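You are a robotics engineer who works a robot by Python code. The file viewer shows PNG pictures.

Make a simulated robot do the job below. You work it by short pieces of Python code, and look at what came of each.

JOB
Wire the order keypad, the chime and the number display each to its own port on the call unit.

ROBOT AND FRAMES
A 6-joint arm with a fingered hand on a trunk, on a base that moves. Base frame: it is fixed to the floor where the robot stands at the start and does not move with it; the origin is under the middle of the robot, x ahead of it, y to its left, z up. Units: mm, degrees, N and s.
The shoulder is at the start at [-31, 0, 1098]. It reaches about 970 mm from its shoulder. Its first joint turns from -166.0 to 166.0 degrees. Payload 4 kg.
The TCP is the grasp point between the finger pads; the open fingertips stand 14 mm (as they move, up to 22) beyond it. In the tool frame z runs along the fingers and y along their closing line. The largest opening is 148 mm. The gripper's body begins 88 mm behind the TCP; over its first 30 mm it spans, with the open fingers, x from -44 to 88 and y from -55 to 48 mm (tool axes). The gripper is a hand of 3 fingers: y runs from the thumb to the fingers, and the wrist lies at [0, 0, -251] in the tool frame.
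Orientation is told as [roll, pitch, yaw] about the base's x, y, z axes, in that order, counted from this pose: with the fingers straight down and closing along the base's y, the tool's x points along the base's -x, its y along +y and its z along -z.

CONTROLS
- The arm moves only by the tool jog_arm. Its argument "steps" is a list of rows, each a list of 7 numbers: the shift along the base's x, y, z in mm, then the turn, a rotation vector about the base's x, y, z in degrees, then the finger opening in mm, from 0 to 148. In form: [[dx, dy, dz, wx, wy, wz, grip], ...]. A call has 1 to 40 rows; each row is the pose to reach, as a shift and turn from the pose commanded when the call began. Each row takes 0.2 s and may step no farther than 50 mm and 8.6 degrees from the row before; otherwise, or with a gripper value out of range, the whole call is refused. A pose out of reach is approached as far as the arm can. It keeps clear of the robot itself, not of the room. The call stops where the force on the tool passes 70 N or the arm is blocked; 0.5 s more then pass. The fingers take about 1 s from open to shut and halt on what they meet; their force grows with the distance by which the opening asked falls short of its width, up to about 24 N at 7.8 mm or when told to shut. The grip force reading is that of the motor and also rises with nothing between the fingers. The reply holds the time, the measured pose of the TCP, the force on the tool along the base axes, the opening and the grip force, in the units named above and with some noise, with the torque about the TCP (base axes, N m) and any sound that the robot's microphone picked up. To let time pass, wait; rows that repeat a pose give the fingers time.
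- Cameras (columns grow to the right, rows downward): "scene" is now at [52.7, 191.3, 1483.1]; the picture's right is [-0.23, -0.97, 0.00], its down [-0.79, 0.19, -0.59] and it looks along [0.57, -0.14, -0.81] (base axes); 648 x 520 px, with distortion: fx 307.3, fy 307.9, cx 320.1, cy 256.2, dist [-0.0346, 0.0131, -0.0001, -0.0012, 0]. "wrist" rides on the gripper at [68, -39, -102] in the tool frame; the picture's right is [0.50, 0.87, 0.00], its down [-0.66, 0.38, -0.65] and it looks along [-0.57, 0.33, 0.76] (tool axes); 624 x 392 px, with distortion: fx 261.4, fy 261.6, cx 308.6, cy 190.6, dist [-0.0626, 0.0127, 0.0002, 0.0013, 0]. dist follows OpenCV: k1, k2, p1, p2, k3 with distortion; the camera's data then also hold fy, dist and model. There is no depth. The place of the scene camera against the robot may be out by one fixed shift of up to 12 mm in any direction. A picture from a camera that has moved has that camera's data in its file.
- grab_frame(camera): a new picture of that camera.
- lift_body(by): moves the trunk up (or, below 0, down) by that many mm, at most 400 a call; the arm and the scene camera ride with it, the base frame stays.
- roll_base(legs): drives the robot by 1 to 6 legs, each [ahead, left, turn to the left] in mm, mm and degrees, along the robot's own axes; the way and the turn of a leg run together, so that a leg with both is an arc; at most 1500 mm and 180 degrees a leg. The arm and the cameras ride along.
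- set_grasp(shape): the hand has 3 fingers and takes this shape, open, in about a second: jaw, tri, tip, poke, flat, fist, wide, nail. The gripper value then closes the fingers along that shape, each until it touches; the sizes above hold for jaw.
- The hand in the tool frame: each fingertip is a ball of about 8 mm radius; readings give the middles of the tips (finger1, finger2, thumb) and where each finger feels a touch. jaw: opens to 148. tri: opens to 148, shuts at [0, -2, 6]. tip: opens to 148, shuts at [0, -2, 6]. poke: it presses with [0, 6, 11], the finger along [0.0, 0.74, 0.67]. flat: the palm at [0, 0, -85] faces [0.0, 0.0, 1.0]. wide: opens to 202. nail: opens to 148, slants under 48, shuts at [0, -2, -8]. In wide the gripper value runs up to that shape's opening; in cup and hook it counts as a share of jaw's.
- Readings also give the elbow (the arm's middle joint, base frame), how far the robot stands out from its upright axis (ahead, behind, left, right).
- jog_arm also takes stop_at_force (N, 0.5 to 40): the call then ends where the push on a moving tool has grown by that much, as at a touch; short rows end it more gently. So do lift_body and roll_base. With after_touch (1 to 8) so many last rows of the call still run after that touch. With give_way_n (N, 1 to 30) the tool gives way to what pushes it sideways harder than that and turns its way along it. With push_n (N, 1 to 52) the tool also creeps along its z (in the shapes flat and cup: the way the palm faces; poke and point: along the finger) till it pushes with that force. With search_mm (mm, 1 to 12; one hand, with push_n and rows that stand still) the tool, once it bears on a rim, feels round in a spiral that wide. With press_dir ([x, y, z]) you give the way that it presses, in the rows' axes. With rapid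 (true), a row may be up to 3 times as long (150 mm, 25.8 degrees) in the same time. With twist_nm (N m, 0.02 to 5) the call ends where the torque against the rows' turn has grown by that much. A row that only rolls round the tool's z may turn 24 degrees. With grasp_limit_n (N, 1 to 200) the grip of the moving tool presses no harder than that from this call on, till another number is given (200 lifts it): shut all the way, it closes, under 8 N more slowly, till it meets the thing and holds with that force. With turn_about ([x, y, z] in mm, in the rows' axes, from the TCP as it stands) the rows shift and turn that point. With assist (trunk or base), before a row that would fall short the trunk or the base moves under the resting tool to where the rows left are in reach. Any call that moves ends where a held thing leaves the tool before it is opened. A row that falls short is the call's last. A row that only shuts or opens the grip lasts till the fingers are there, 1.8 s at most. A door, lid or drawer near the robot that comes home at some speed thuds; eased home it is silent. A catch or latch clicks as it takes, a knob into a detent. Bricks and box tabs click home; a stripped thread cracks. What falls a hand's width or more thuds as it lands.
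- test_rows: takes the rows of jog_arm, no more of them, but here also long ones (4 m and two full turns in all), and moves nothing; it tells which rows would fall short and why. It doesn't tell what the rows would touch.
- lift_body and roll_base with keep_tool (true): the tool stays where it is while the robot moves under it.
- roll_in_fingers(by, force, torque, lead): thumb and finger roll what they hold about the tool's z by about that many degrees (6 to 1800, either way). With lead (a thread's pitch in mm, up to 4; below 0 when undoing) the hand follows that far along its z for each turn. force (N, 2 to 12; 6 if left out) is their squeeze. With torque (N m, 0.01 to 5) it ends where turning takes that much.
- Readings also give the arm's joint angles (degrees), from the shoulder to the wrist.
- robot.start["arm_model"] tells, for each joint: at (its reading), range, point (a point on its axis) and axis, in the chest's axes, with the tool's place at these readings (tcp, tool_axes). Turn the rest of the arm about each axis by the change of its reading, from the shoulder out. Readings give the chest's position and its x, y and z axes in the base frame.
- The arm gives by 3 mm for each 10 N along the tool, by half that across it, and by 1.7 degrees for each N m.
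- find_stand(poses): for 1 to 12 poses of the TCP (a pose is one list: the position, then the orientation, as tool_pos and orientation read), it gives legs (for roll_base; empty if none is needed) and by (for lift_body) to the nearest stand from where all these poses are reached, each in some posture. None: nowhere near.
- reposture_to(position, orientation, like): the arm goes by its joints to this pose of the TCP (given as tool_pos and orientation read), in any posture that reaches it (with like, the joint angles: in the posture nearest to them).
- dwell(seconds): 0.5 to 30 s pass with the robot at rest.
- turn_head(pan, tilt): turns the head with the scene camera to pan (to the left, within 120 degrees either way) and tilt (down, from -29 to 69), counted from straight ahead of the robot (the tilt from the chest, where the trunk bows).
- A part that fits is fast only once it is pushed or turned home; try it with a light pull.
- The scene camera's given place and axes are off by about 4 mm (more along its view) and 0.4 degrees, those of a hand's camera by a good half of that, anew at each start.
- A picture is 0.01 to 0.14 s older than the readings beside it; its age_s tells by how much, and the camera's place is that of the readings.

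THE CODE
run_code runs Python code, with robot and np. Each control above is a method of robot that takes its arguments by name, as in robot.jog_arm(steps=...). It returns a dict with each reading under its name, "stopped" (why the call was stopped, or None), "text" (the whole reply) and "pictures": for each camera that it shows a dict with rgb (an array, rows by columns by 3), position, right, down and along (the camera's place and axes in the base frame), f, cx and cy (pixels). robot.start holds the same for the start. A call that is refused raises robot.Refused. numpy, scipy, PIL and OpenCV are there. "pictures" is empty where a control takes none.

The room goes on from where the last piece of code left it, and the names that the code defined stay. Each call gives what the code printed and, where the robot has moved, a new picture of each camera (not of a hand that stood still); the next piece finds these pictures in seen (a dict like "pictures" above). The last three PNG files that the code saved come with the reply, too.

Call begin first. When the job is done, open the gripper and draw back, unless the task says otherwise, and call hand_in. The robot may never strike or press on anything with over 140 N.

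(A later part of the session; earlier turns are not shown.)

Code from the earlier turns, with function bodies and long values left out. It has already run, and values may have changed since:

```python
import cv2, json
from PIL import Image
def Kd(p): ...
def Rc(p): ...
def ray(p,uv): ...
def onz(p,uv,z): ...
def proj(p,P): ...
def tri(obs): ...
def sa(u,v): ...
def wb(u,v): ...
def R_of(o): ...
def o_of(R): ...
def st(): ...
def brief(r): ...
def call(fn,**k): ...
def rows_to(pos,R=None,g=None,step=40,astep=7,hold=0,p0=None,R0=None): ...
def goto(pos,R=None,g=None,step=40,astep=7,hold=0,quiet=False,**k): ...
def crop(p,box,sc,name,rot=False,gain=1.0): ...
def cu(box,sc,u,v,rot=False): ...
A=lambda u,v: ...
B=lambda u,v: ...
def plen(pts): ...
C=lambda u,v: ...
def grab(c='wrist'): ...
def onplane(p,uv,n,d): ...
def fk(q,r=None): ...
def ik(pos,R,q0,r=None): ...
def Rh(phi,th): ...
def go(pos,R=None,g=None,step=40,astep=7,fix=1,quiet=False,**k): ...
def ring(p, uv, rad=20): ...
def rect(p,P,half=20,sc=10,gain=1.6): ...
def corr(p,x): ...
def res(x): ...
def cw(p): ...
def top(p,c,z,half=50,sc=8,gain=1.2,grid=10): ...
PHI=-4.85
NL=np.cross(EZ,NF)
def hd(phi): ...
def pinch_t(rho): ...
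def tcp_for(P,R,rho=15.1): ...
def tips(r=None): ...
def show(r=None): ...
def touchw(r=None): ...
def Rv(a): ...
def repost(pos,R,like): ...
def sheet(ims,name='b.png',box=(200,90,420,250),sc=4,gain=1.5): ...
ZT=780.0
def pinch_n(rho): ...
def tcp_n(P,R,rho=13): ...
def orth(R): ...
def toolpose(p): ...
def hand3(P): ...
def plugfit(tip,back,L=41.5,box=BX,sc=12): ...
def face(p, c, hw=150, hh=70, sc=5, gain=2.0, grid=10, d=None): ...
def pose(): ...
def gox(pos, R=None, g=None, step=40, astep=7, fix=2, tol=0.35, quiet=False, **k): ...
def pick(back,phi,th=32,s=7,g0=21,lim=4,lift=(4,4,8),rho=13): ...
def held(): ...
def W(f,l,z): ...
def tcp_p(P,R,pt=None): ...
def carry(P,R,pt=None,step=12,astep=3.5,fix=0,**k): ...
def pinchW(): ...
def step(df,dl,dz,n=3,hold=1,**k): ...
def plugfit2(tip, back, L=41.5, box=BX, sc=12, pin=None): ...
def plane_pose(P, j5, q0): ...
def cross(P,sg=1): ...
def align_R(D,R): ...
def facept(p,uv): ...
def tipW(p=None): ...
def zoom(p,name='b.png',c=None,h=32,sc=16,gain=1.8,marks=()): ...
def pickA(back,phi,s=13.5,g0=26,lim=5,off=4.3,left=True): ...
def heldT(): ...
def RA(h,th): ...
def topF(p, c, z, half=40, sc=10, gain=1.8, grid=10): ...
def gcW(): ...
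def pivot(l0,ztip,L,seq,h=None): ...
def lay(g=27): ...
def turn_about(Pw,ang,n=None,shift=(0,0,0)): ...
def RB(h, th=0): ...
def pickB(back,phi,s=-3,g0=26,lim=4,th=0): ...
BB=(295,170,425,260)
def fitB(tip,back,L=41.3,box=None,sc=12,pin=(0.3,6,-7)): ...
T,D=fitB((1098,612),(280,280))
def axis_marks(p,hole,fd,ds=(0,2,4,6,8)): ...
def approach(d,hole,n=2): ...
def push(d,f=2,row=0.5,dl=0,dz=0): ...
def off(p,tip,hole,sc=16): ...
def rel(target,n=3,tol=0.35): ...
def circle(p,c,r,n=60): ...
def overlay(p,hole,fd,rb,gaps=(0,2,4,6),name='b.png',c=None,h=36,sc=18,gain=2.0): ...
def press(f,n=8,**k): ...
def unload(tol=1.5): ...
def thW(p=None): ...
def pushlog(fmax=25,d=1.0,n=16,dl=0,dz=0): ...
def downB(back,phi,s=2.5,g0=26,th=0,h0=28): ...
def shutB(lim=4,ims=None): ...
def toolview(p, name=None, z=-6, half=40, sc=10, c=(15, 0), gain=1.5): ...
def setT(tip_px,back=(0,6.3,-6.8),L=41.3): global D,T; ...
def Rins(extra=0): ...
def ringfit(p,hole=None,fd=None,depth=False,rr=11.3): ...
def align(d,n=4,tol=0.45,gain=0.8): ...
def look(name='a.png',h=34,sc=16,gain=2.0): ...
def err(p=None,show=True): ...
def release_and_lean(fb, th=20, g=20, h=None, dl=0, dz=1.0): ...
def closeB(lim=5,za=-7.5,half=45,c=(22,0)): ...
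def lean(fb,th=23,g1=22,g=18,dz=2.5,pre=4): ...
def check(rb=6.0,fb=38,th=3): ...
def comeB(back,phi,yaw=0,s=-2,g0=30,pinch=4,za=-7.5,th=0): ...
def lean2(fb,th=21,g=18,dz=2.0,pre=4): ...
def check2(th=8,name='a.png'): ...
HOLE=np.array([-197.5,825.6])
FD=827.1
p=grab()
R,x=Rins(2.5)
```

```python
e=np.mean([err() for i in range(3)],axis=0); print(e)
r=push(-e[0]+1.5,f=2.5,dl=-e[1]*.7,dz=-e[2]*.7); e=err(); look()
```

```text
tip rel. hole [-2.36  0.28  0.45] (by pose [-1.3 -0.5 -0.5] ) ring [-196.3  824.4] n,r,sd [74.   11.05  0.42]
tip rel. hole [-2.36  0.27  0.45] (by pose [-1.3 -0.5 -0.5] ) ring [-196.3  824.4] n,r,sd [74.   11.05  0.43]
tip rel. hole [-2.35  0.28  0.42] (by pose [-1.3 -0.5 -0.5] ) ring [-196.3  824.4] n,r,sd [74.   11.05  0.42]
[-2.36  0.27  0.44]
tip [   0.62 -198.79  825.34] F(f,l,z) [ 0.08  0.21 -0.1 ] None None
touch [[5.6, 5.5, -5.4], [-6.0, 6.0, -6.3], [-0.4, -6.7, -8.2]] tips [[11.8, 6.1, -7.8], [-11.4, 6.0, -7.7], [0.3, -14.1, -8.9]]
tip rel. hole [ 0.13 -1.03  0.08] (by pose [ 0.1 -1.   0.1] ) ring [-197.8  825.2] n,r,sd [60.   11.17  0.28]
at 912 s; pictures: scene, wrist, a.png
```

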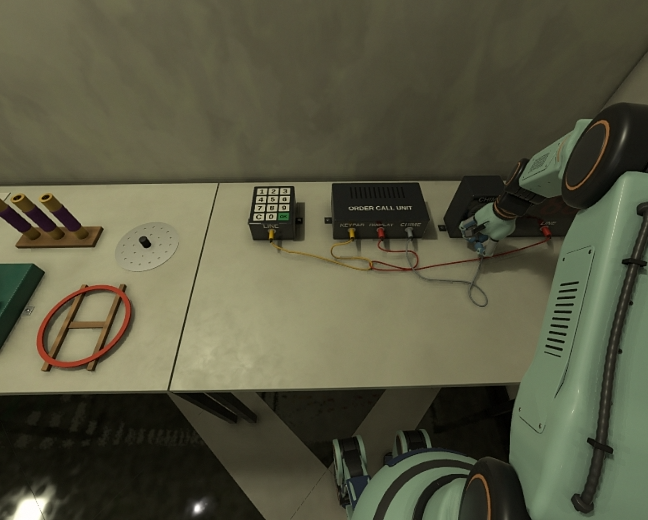

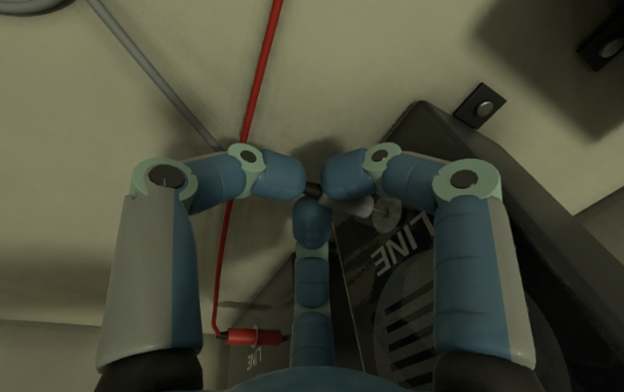

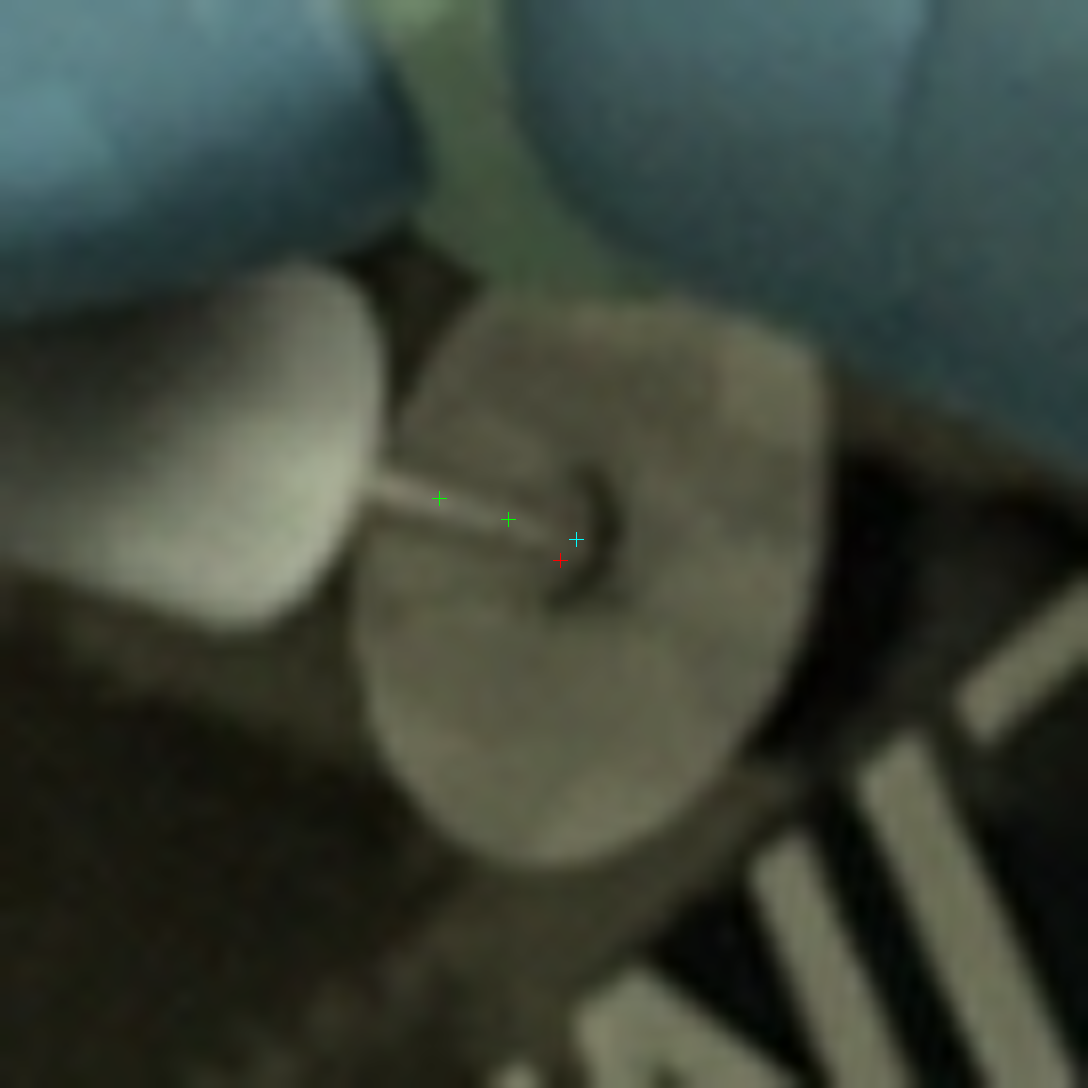

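```python
r=push(3.0,f=3.5,row=0.55,dl=0.6,dz=0); e=err(); look()
```

```text
tip [   3.35 -198.11  824.67] F(f,l,z) [-2.71 -0.03 -0.2 ] None None
touch [[6.6, 6.3, -5.6], [-6.1, 5.4, -4.8], [-0.3, -6.9, -8.1]] tips [[11.8, 6.1, -7.8], [-11.4, 6.0, -7.7], [0.4, -13.5, -8.7]]
tip rel. hole [ 3.04 -0.59 -0.06] (by pose [ 2.9 -0.4  0.1] ) ring [-197.7  824.6] n,r,sd [48.   11.19  0.17]
at 913 s; pictures: scene, wrist, a.png
```

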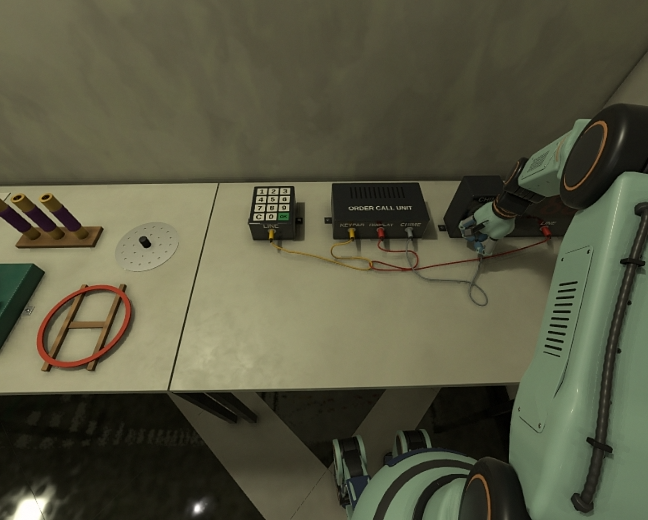

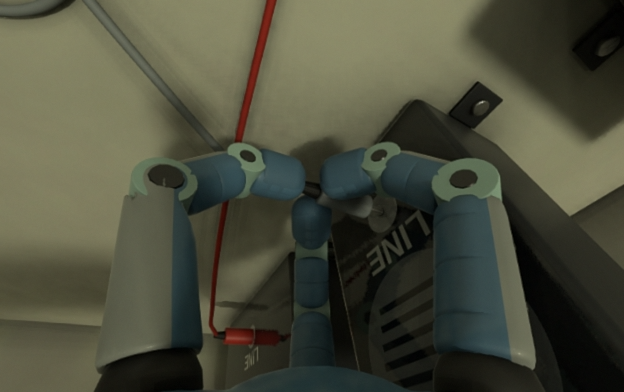

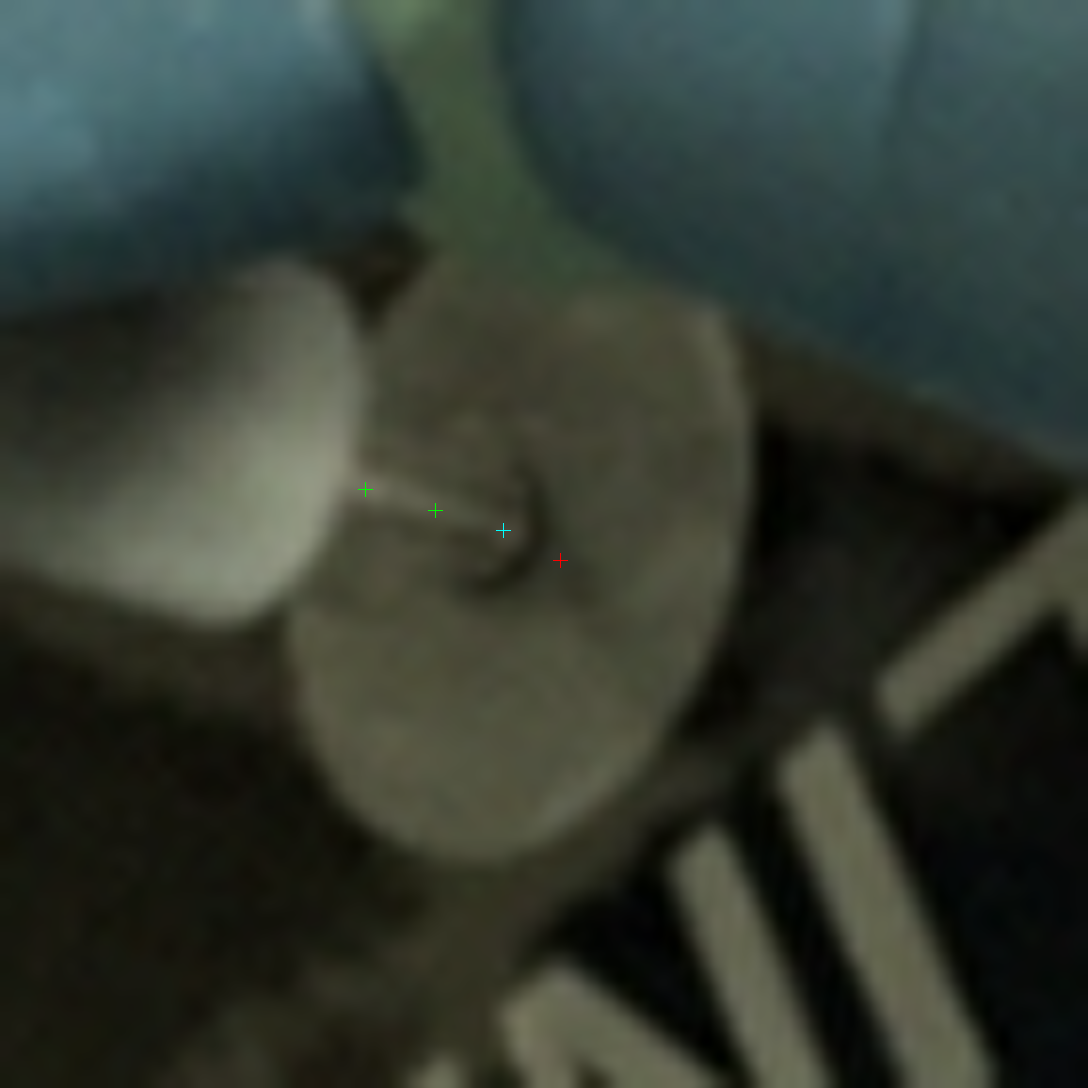

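```python
r=call(robot.dwell,seconds=1.0); print(r['text']); M=np.array(r['moment']); print('M about NL',M@NL)
```

```text
time_s: 914.4
tool_pos: [766.7, -263.3, 816.2]
orientation: [7.9, -0.4, -97.3]
wrist_force: [-1.8, -0.3, -0.7]
mean force: [-2.75, 0.44, -0.44]
moment: [-0.01, -0.04, -0.01]
gripper_width: 11.3
gripper_force: 4.5
shape: nail
fingertips: [[11.8, 6.1, -7.8], [-11.4, 6.0, -7.7], [0.4, -13.5, -8.7]]
touch: [[6.4, 6.2, -4.3], [-5.9, 4.8, -5.7], [-0.2, -7.5, -7.6]]
joint angles: [28.0, 45.6, 0.0, 83.2, 11.0, 36.3, -28.9]
elbow: [511.2, -118.2, 1287.7]
trunk travel left (down, up): [-250.0, 67.0]
robot x, y, heading: [244.2, 21.8, -0.7]
stands out: [565.0, 293.0, 341.0, 346.0]
chest position: [185.1, 21.8, 1103.0]
chest axes: [[0.9881, -0.0072, -0.1539], [0.0073, 1.0, 0.0], [0.1539, -0.0011, 0.9881]]
head pan, tilt: [-5.1, 54.9]
M about NL -0.04070225243942455
at 914 s; pictures: scene, wrist
```

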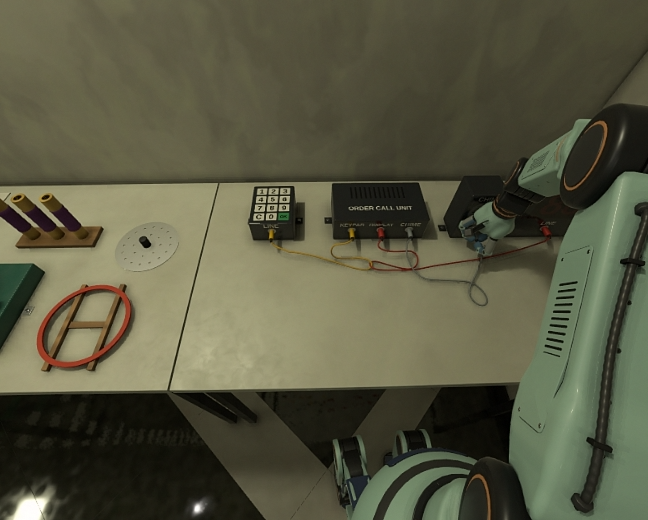

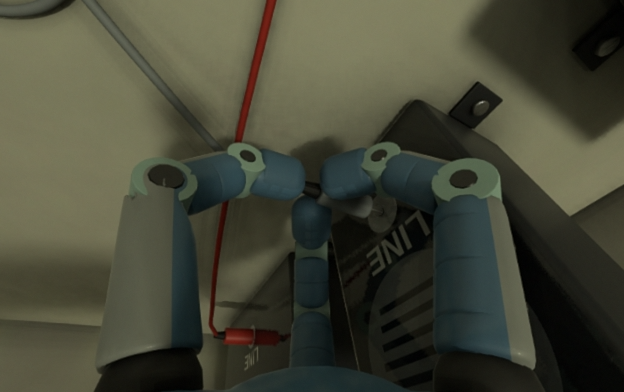

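```python
r=push(3.2,f=3.5,row=0.55,dl=0.2,dz=0); print(r['moment']); e=err(); look()
```

```text
tip [   7.25 -198.49  825.31] F(f,l,z) [-4.72  0.    0.  ] None None
touch [[5.9, 4.4, -4.8], [-5.0, 5.3, -6.1], [0.9, -7.7, -7.8]] tips [[11.9, 5.0, -8.0], [-10.7, 4.9, -8.0], [-0.1, -14.0, -8.5]]
[0.01, -0.08, 0.01]
tip rel. hole [ 8.59 -2.31 -2.04] (by pose [ 6.8 -0.8 -0.3] ) ring [-197.7  825.6] n,r,sd [59.   11.41  0.27]
at 916 s; pictures: scene, wrist, a.png
```

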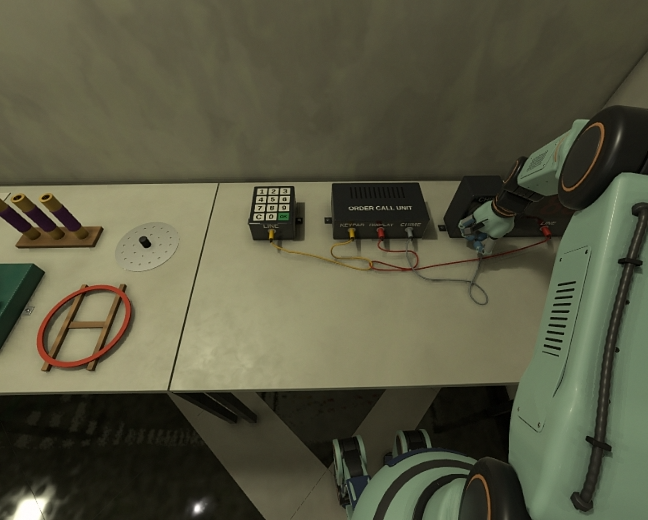

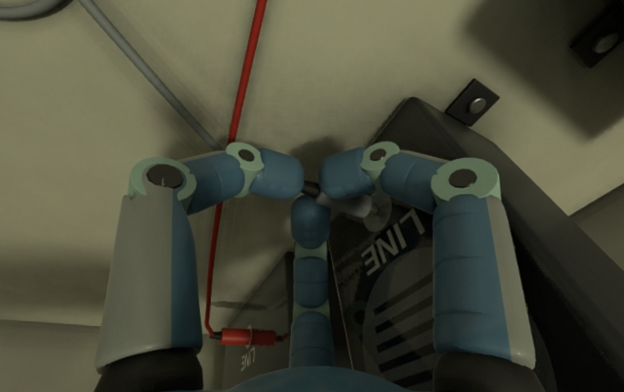

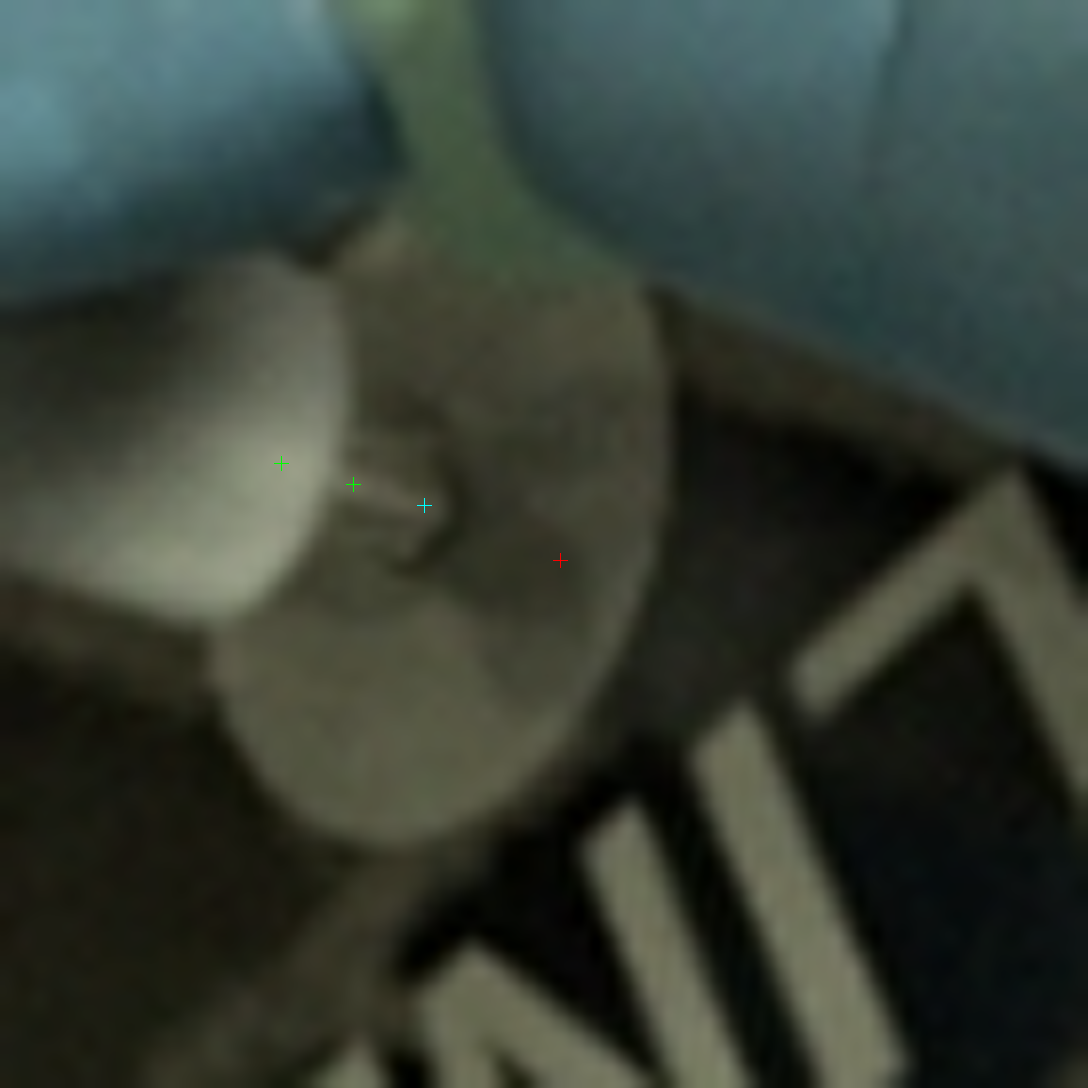

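```python
r=lean2(45.5)
```

```text
t 916.9 pos [767.9, -263.6, 817.7] o [11.7, 0.2, -97.5] F [0.4, -0.6, -0.2] M [-0.03, 0.0, -0.01] w 18.4 gf 0.1 stop None
touch None tips [[15.6, 8.9, -8.0], [-15.4, 9.6, -8.2], [0.8, -16.3, -7.6]]
err [-0.16, -0.21, 1.46] ang 0.19 n 1 F [-0.3, 0.3, -0.3] w 18.5 gf 0.0 None
touch None tips [[15.6, 8.9, -8.0], [-15.4, 9.6, -8.2], [0.8, -16.3, -7.6]]
[ -56.74 -197.02  828.55] [30.4, 40.9, 0.0, 95.2, 38.5, 21.3, -59.3]
at 919 s; pictures: scene, wrist, a.png
```

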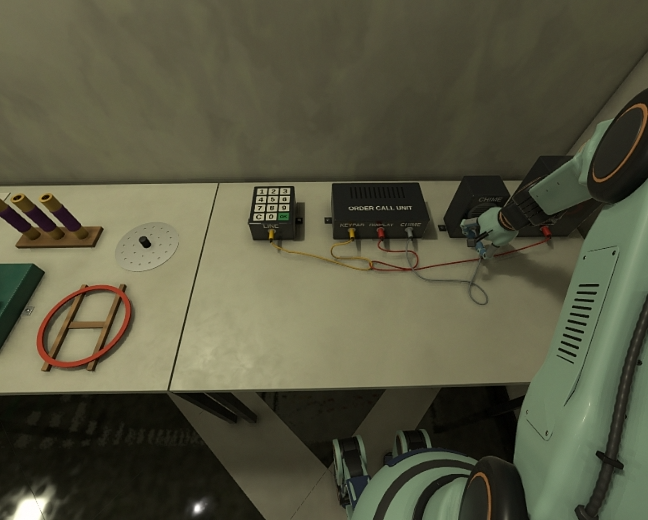

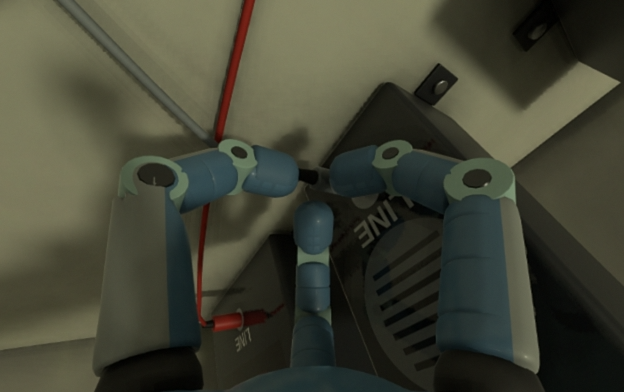

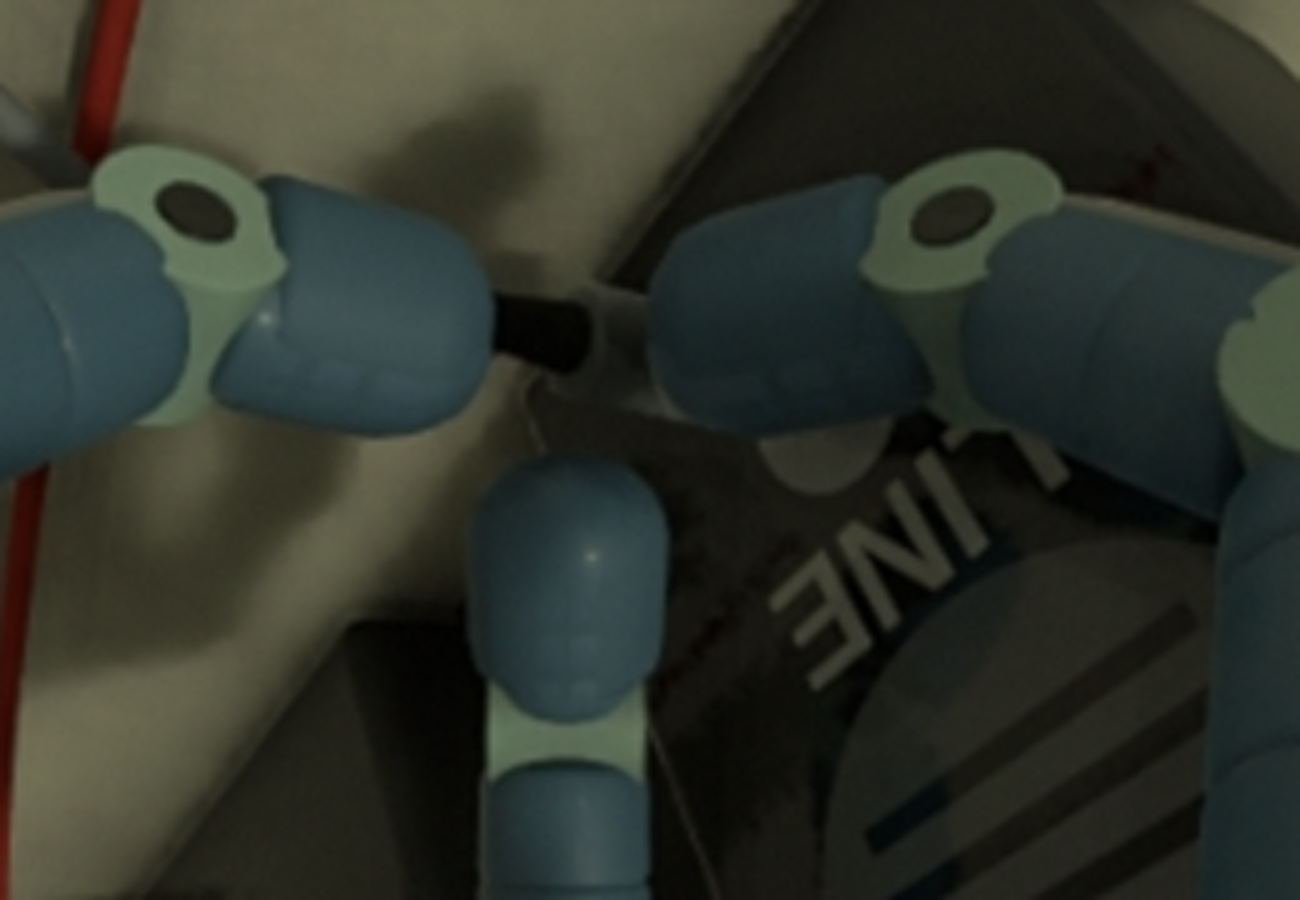

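```python
r=step(2,0,-2.0,n=2); print(thW())
r=pushlog(23,1.3,26)
p=grab(); Image.fromarray(cv2.resize(p['rgb'][110:290,200:460],None,fx=5,fy=5,interpolation=cv2.INTER_CUBIC)).save('a.png')
```

```text
[ -53.64 -196.95  825.59]
0 thumb [ -53.3 -198.   826.8] F -0.1 -0.1 -0.3 M [-0.01, -0.01, 0.02] w 18.5 gf 0.0 None None None
1 thumb [ -51.4 -195.8  826.4] F -0.6 0.2 0.3 M [-0.01, -0.04, 0.0] w 18.5 gf 0.0 [None, None, [0.1, -12.2, -1.8]] None None
2 thumb [ -54.2 -197.2  824.7] F -3.4 -0.2 0.3 M [-0.02, 0.03, 0.0] w 18.3 gf 0.1 [None, None, [-0.7, -13.2, -0.6]] None None
3 thumb [ -52.3 -196.4  827.8] F -5.7 0.3 0.3 M [-0.01, 0.0, 0.03] w 19.1 gf 0.1 [None, None, [-0.1, -13.4, -1.2]] None None
4 thumb [ -51.9 -197.1  827. ] F -8.6 0.1 0.8 M [-0.05, 0.08, -0.04] w 19.4 gf 0.1 [None, None, [-0.2, -12.9, -0.2]] None None
5 thumb [ -53.4 -196.   827.1] F -12.1 -0.3 1.5 M [-0.01, 0.04, -0.03] w 18.7 gf 0.0 [None, None, [-0.9, -14.5, 0.4]] None None
6 thumb [ -53.  -197.9  826.4] F -15.8 0.1 1.0 M [0.01, 0.1, 0.01] w 19.1 gf 0.1 [None, None, [0.1, -12.8, 0.5]] None None
7 thumb [ -51.7 -197.7  824.3] F -18.3 -0.2 0.2 M [-0.03, 0.09, -0.01] w 18.8 gf 0.0 [None, None, [-1.7, -13.0, 0.4]] None None
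8 thumb [ -46.  -197.3  831. ] F -14.6 0.7 0.1 M [0.0, -0.06, -0.01] w 17.2 gf 0.0 [None, None, [0.2, -9.3, -2.0]] None None
9 thumb [ -45.4 -197.3  830.5] F -13.7 1.3 1.9 M [0.02, 0.05, -0.03] w 18.7 gf 0.0 [None, None, [0.9, -11.2, -1.4]] None None
10 thumb [ -46.  -196.4  828.6] F -13.5 0.3 2.7 M [0.03, 0.06, -0.01] w 18.6 gf 0.0 [None, None, [-0.5, -12.6, -0.5]] None None
11 thumb [ -46.7 -197.4  828.5] F -15.3 1.4 4.1 M [0.02, 0.1, 0.0] w 19.0 gf 0.0 [None, None, [1.3, -12.6, -0.1]] None None
12 thumb [ -45.7 -197.5  828.4] F -17.8 2.0 3.1 M [0.02, 0.11, -0.02] w 19.1 gf 0.1 [None, None, [0.9, -14.4, -0.1]] None None
13 thumb [ -45.9 -197.4  826.9] F -21.3 1.3 3.6 M [0.03, 0.15, 0.03] w 19.1 gf 0.1 [None, None, [0.4, -14.2, -0.4]] None None
14 thumb [ -46.1 -196.2  827.2] F -24.2 0.5 3.6 M [-0.02, 0.12, 0.03] w 19.6 gf 0.1 [None, None, [0.9, -11.9, -0.3]] None None
at 933 s; pictures: scene, wrist, a.png
```

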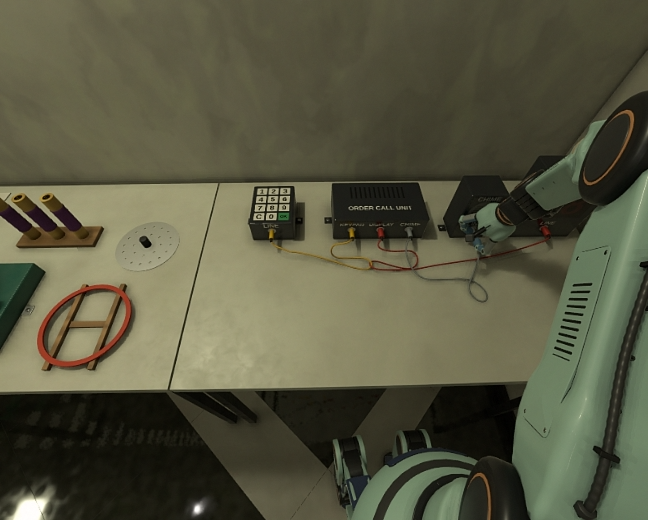

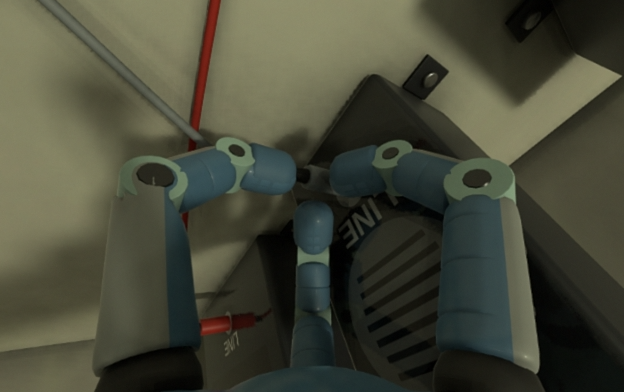

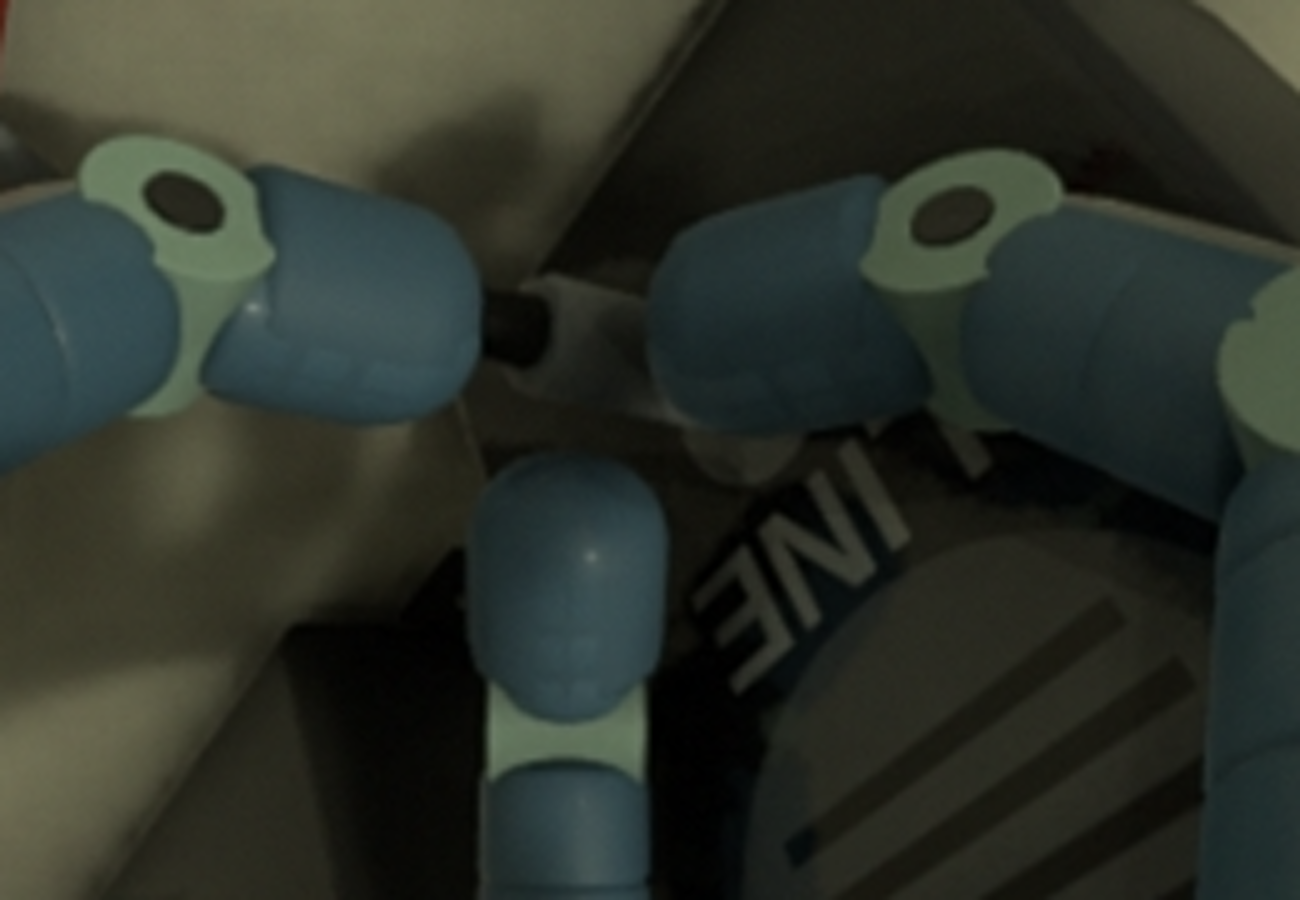

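```python
p=check2(th=10)
```

```text
err [0.21, 0.17, 1.65] ang 0.35 n 0 F [0.3, 0.0, -0.4] w 30.3 gf 0.0 None
err [0.68, -1.34, 0.28] ang 0.39 n 0 F [0.7, 0.0, -0.5] w 46.0 gf 0.0 None
touch None tips [[25.9, 15.4, -9.0], [-25.8, 15.2, -8.4], [0.2, -30.2, -7.6]]
at 939 s; pictures: scene, wrist, a.png
```

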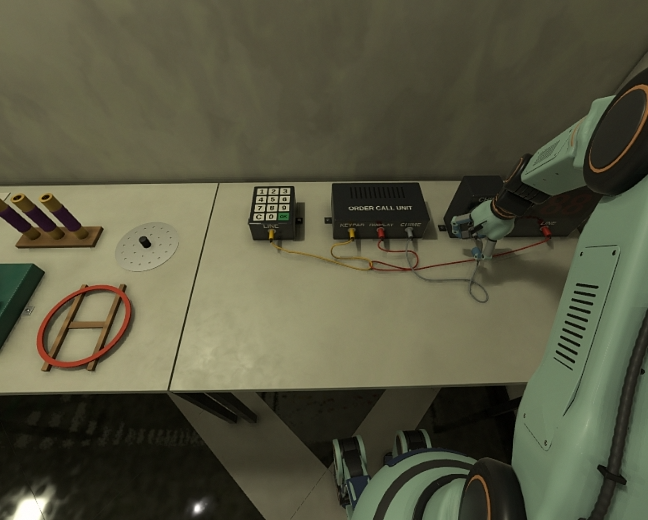

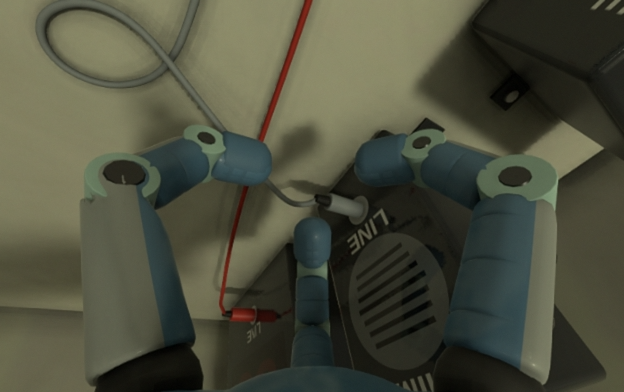

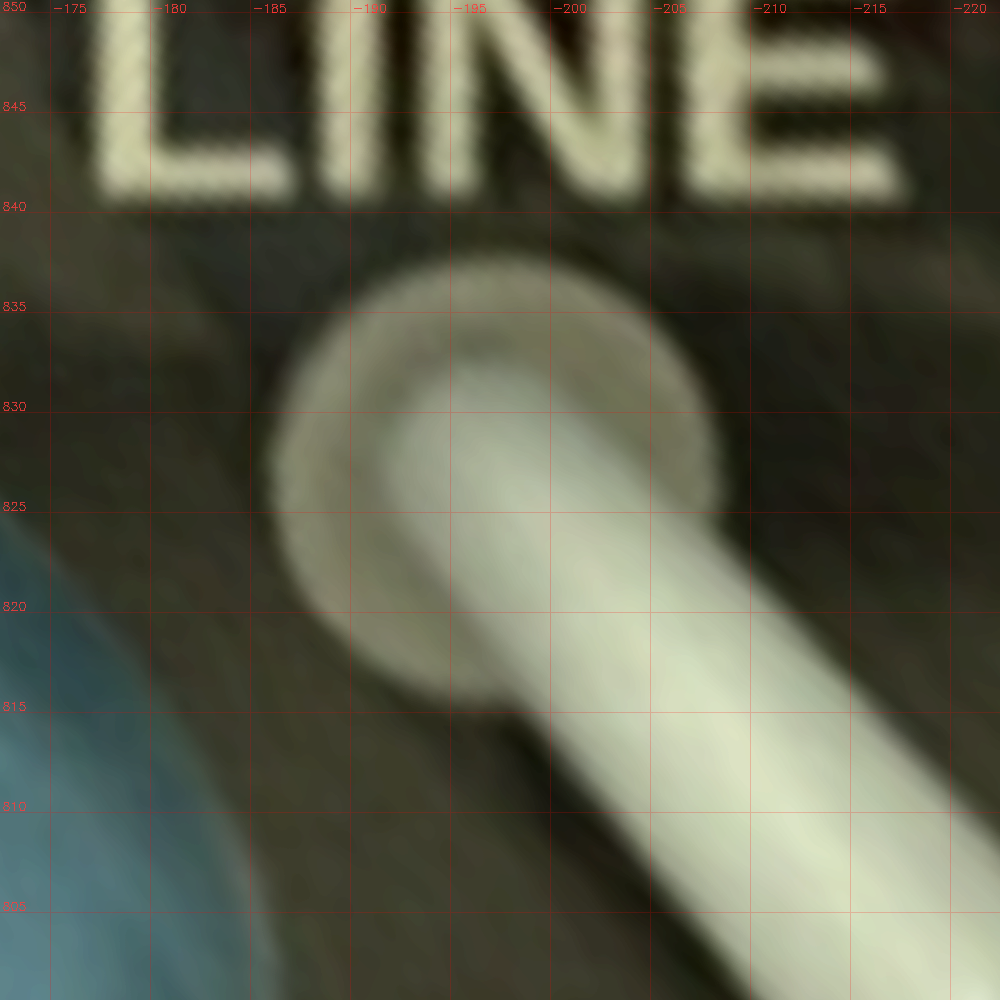

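```python
ims={}
ims['CH']=face(cw(p),(-197.5,825.6),hw=28,hh=28,sc=9,gain=2.0,grid=10)
r=gox(W(FD-95,-163,890),RB(PHI,10),g=60,step=10,fix=0,stop_at_force=4)
for k,l in (('DISP',-407.3),('UC',-17.4),('UD',62.9),('UK',142.5),('KP',362)):
    r=gox(W(FD-95,l+34,890),RB(PHI,10),g=60,step=30,fix=0)
    r=gox(W(FD-74,l+34,868),RB(PHI,10),g=60,step=8,fix=0,stop_at_force=4)
    if r['stopped']: break
    q=grab(); ims[k]=face(cw(q),(l,825.6),hw=28,hh=28,sc=9,gain=2.0,grid=10)
    r=gox(W(FD-95,l+34,890),RB(PHI,10),g=60,step=12,fix=0,quiet=True)
Image.fromarray(np.vstack([np.hstack([ims[k] for k in ('UK','UD','UC')]),np.hstack([ims[k] for k in ('KP','DISP','CH')])])).save('a.png')
```

```text
err [-0.17, 1.52, -0.0] ang 0.26 n 0 F [-0.1, 0.8, 0.6] w 59.5 gf 0.0 None
err [2.42, -1.75, -0.63] ang 0.26 n 0 F [0.1, -0.2, -0.7] w 59.5 gf 0.1 None
err [-2.12, 2.29, 0.68] ang 0.33 n 0 F [-0.2, 0.5, 0.5] w 59.5 gf 0.1 None
err [-0.08, -3.17, 2.04] ang 0.22 n 0 F [-1.3, 1.0, 0.1] w 59.5 gf 0.1 None
err [0.38, 1.71, -0.09] ang 0.23 n 0 F [0.1, 0.7, 0.5] w 59.5 gf 0.1 None
err [-0.75, 0.44, -0.03] ang 0.25 n 0 F [0.6, -0.1, 0.2] w 59.5 gf 0.0 None
err [2.35, 0.45, 0.26] ang 0.40 n 0 F [-0.6, -0.1, -0.1] w 59.5 gf 0.1 None
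err [-1.47, -2.8, 1.53] ang 0.25 n 0 F [0.3, -0.2, -0.5] w 59.5 gf 0.0 None
err [0.4, 2.28, 1.26] ang 0.39 n 0 F [-0.2, 0.1, -0.3] w 59.5 gf 0.0 None
err [0.94, -0.91, -2.52] ang 0.30 n 0 F [0.0, 0.9, -0.3] w 59.5 gf 0.1 None
err [-2.23, -1.09, 0.5] ang 0.36 n 0 F [0.7, -1.1, 1.7] w 59.5 gf 0.0 None
at 965 s; pictures: scene, wrist, a.png
```

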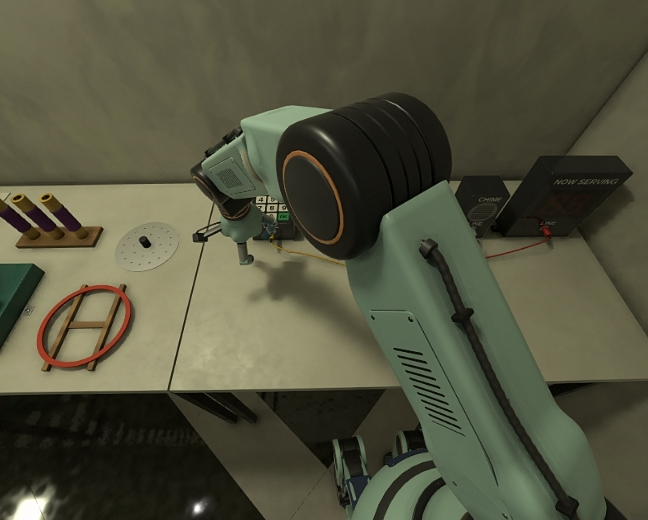

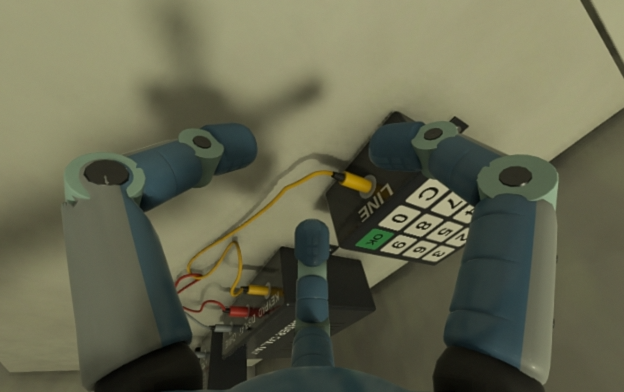

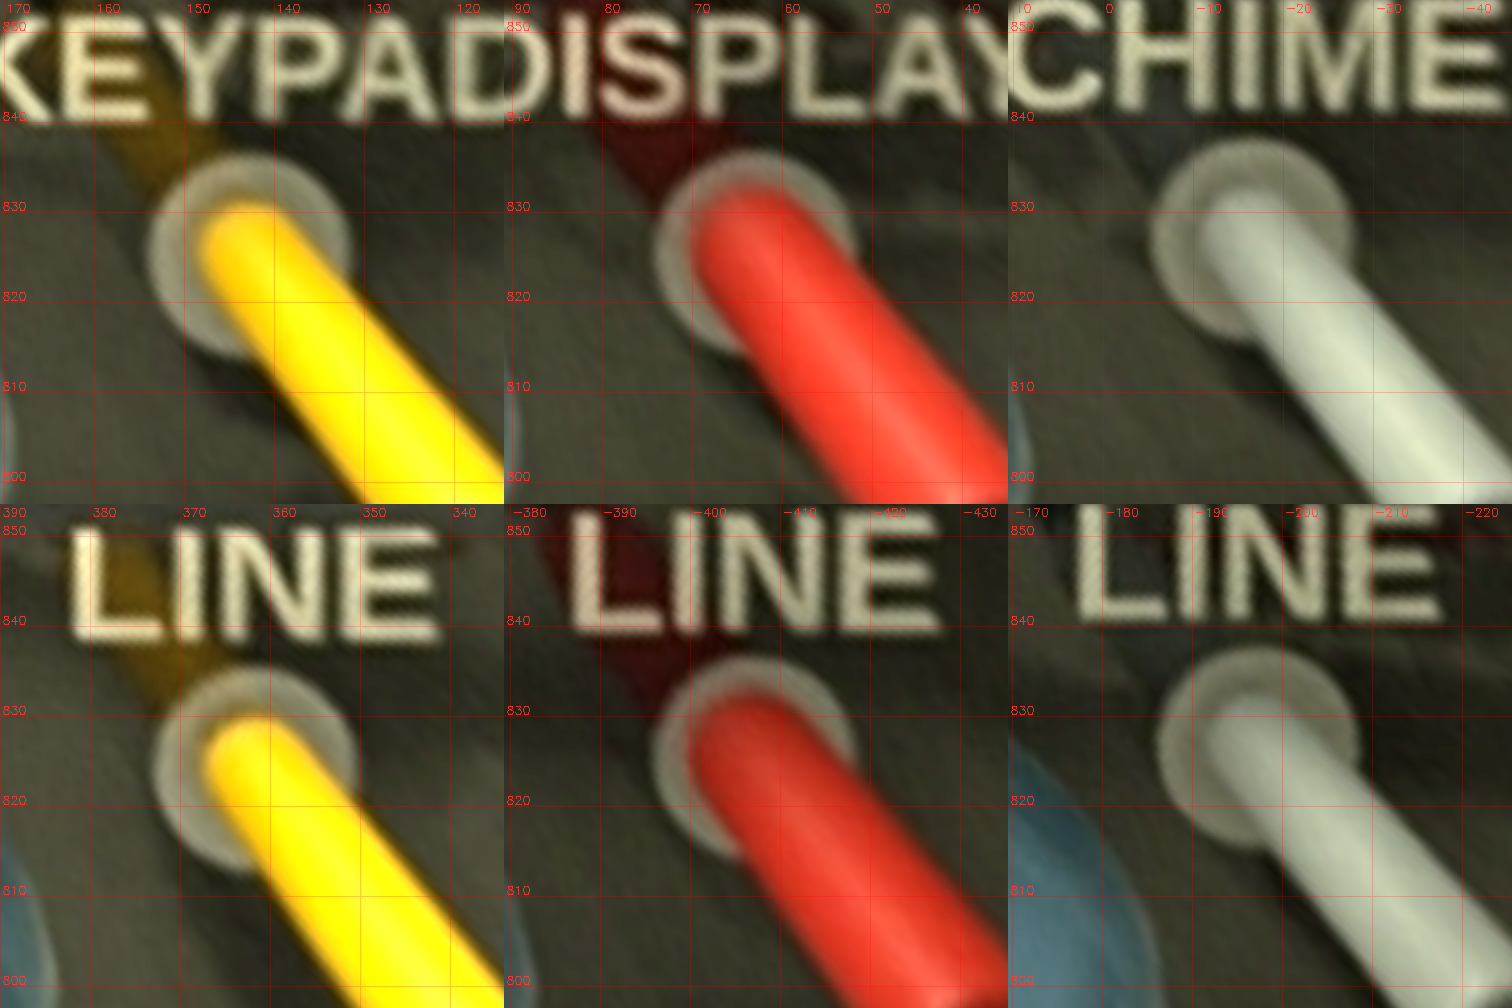

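```python
r=gox([640,300,990],RB(PHI,8),g=100,step=30,fix=0)
r=gox([560,-330,1020],RB(-20,5),g=120,step=40,fix=0)
r=call(robot.dwell,seconds=3); brief(r)
s=robot.grab_frame(camera='scene')['pictures']['scene']['rgb']
s0=robot.start['pictures']['scene']['rgb']
Image.fromarray(cv2.resize(s[135:335,225:645],None,fx=3.6,fy=3.6,interpolation=cv2.INTER_CUBIC)).save('a.png')
Image.fromarray(s0).save('b.png')
```

```text
err [-1.43, -3.99, 0.34] ang 0.30 n 0 F [0.1, -1.0, 0.7] w 99.2 gf 0.1 None
err [-0.3, 0.13, 1.48] ang 0.31 n 0 F [-0.2, 0.6, 0.2] w 118.4 gf 0.1 None
t 973.9 pos [559.1, -330.5, 1021.4] o [5.1, -0.1, -110.3] F [0.0, -0.7, -0.1] M [-0.01, -0.02, 0.02] w 118.4 gf 0.1 stop None
at 974 s; pictures: scene, wrist, a.png, b.png
```

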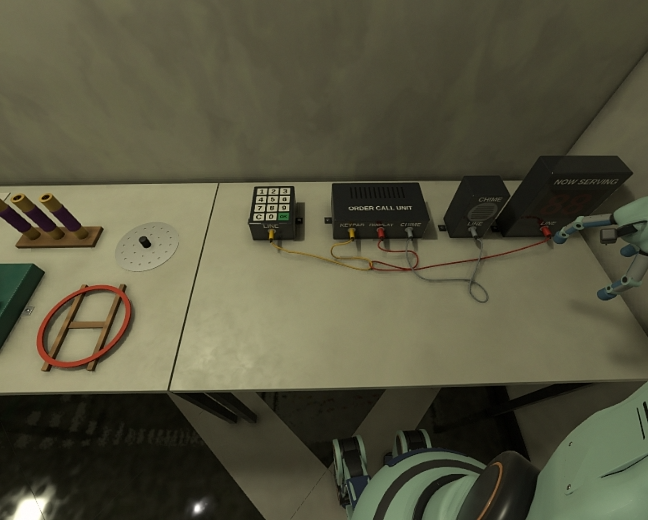

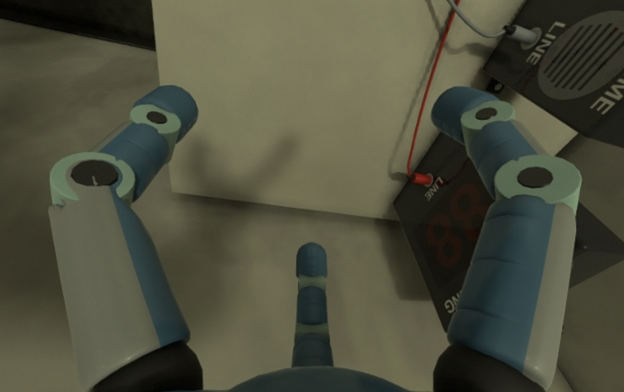

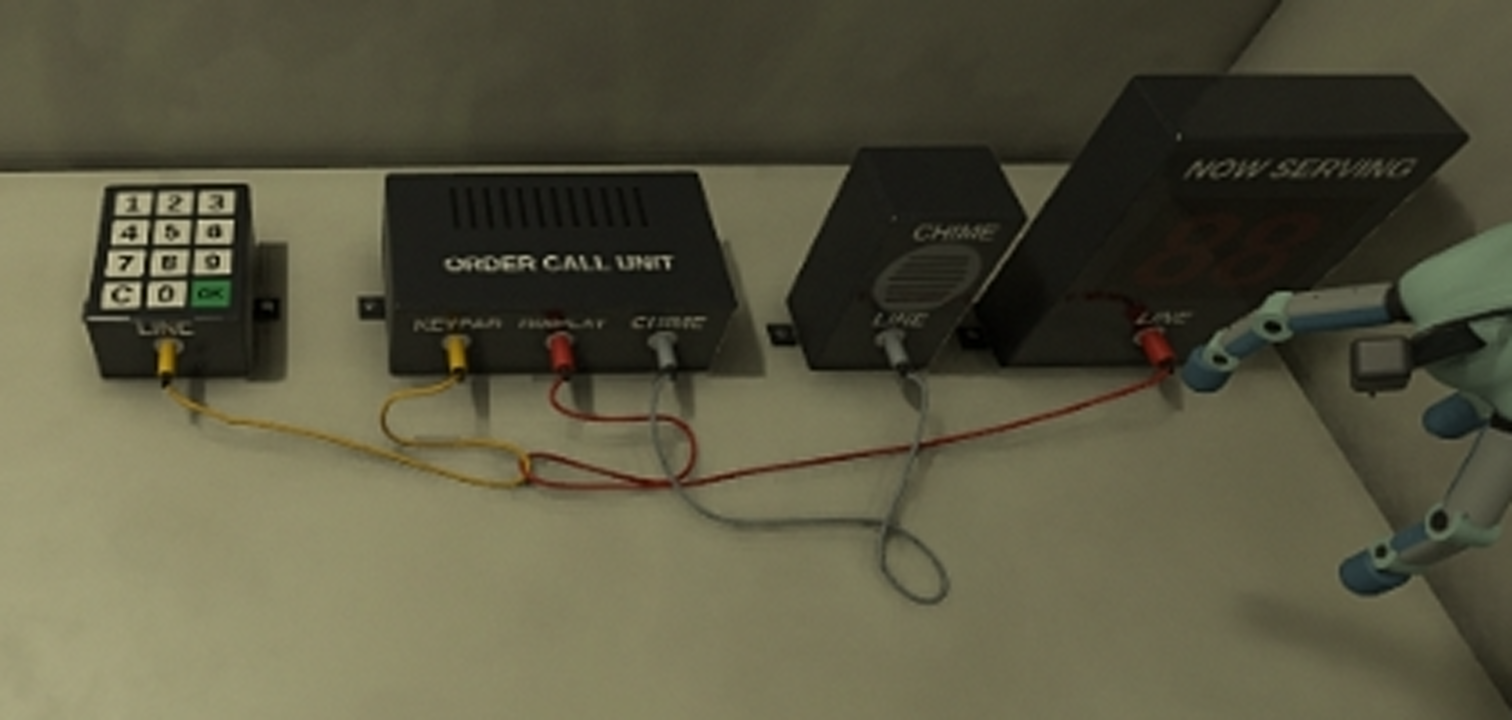

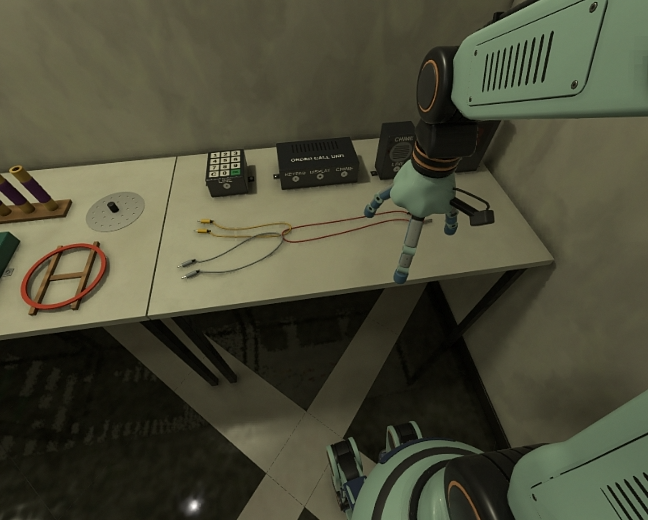

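Request:
hand_in()

```text
Handed in.
```

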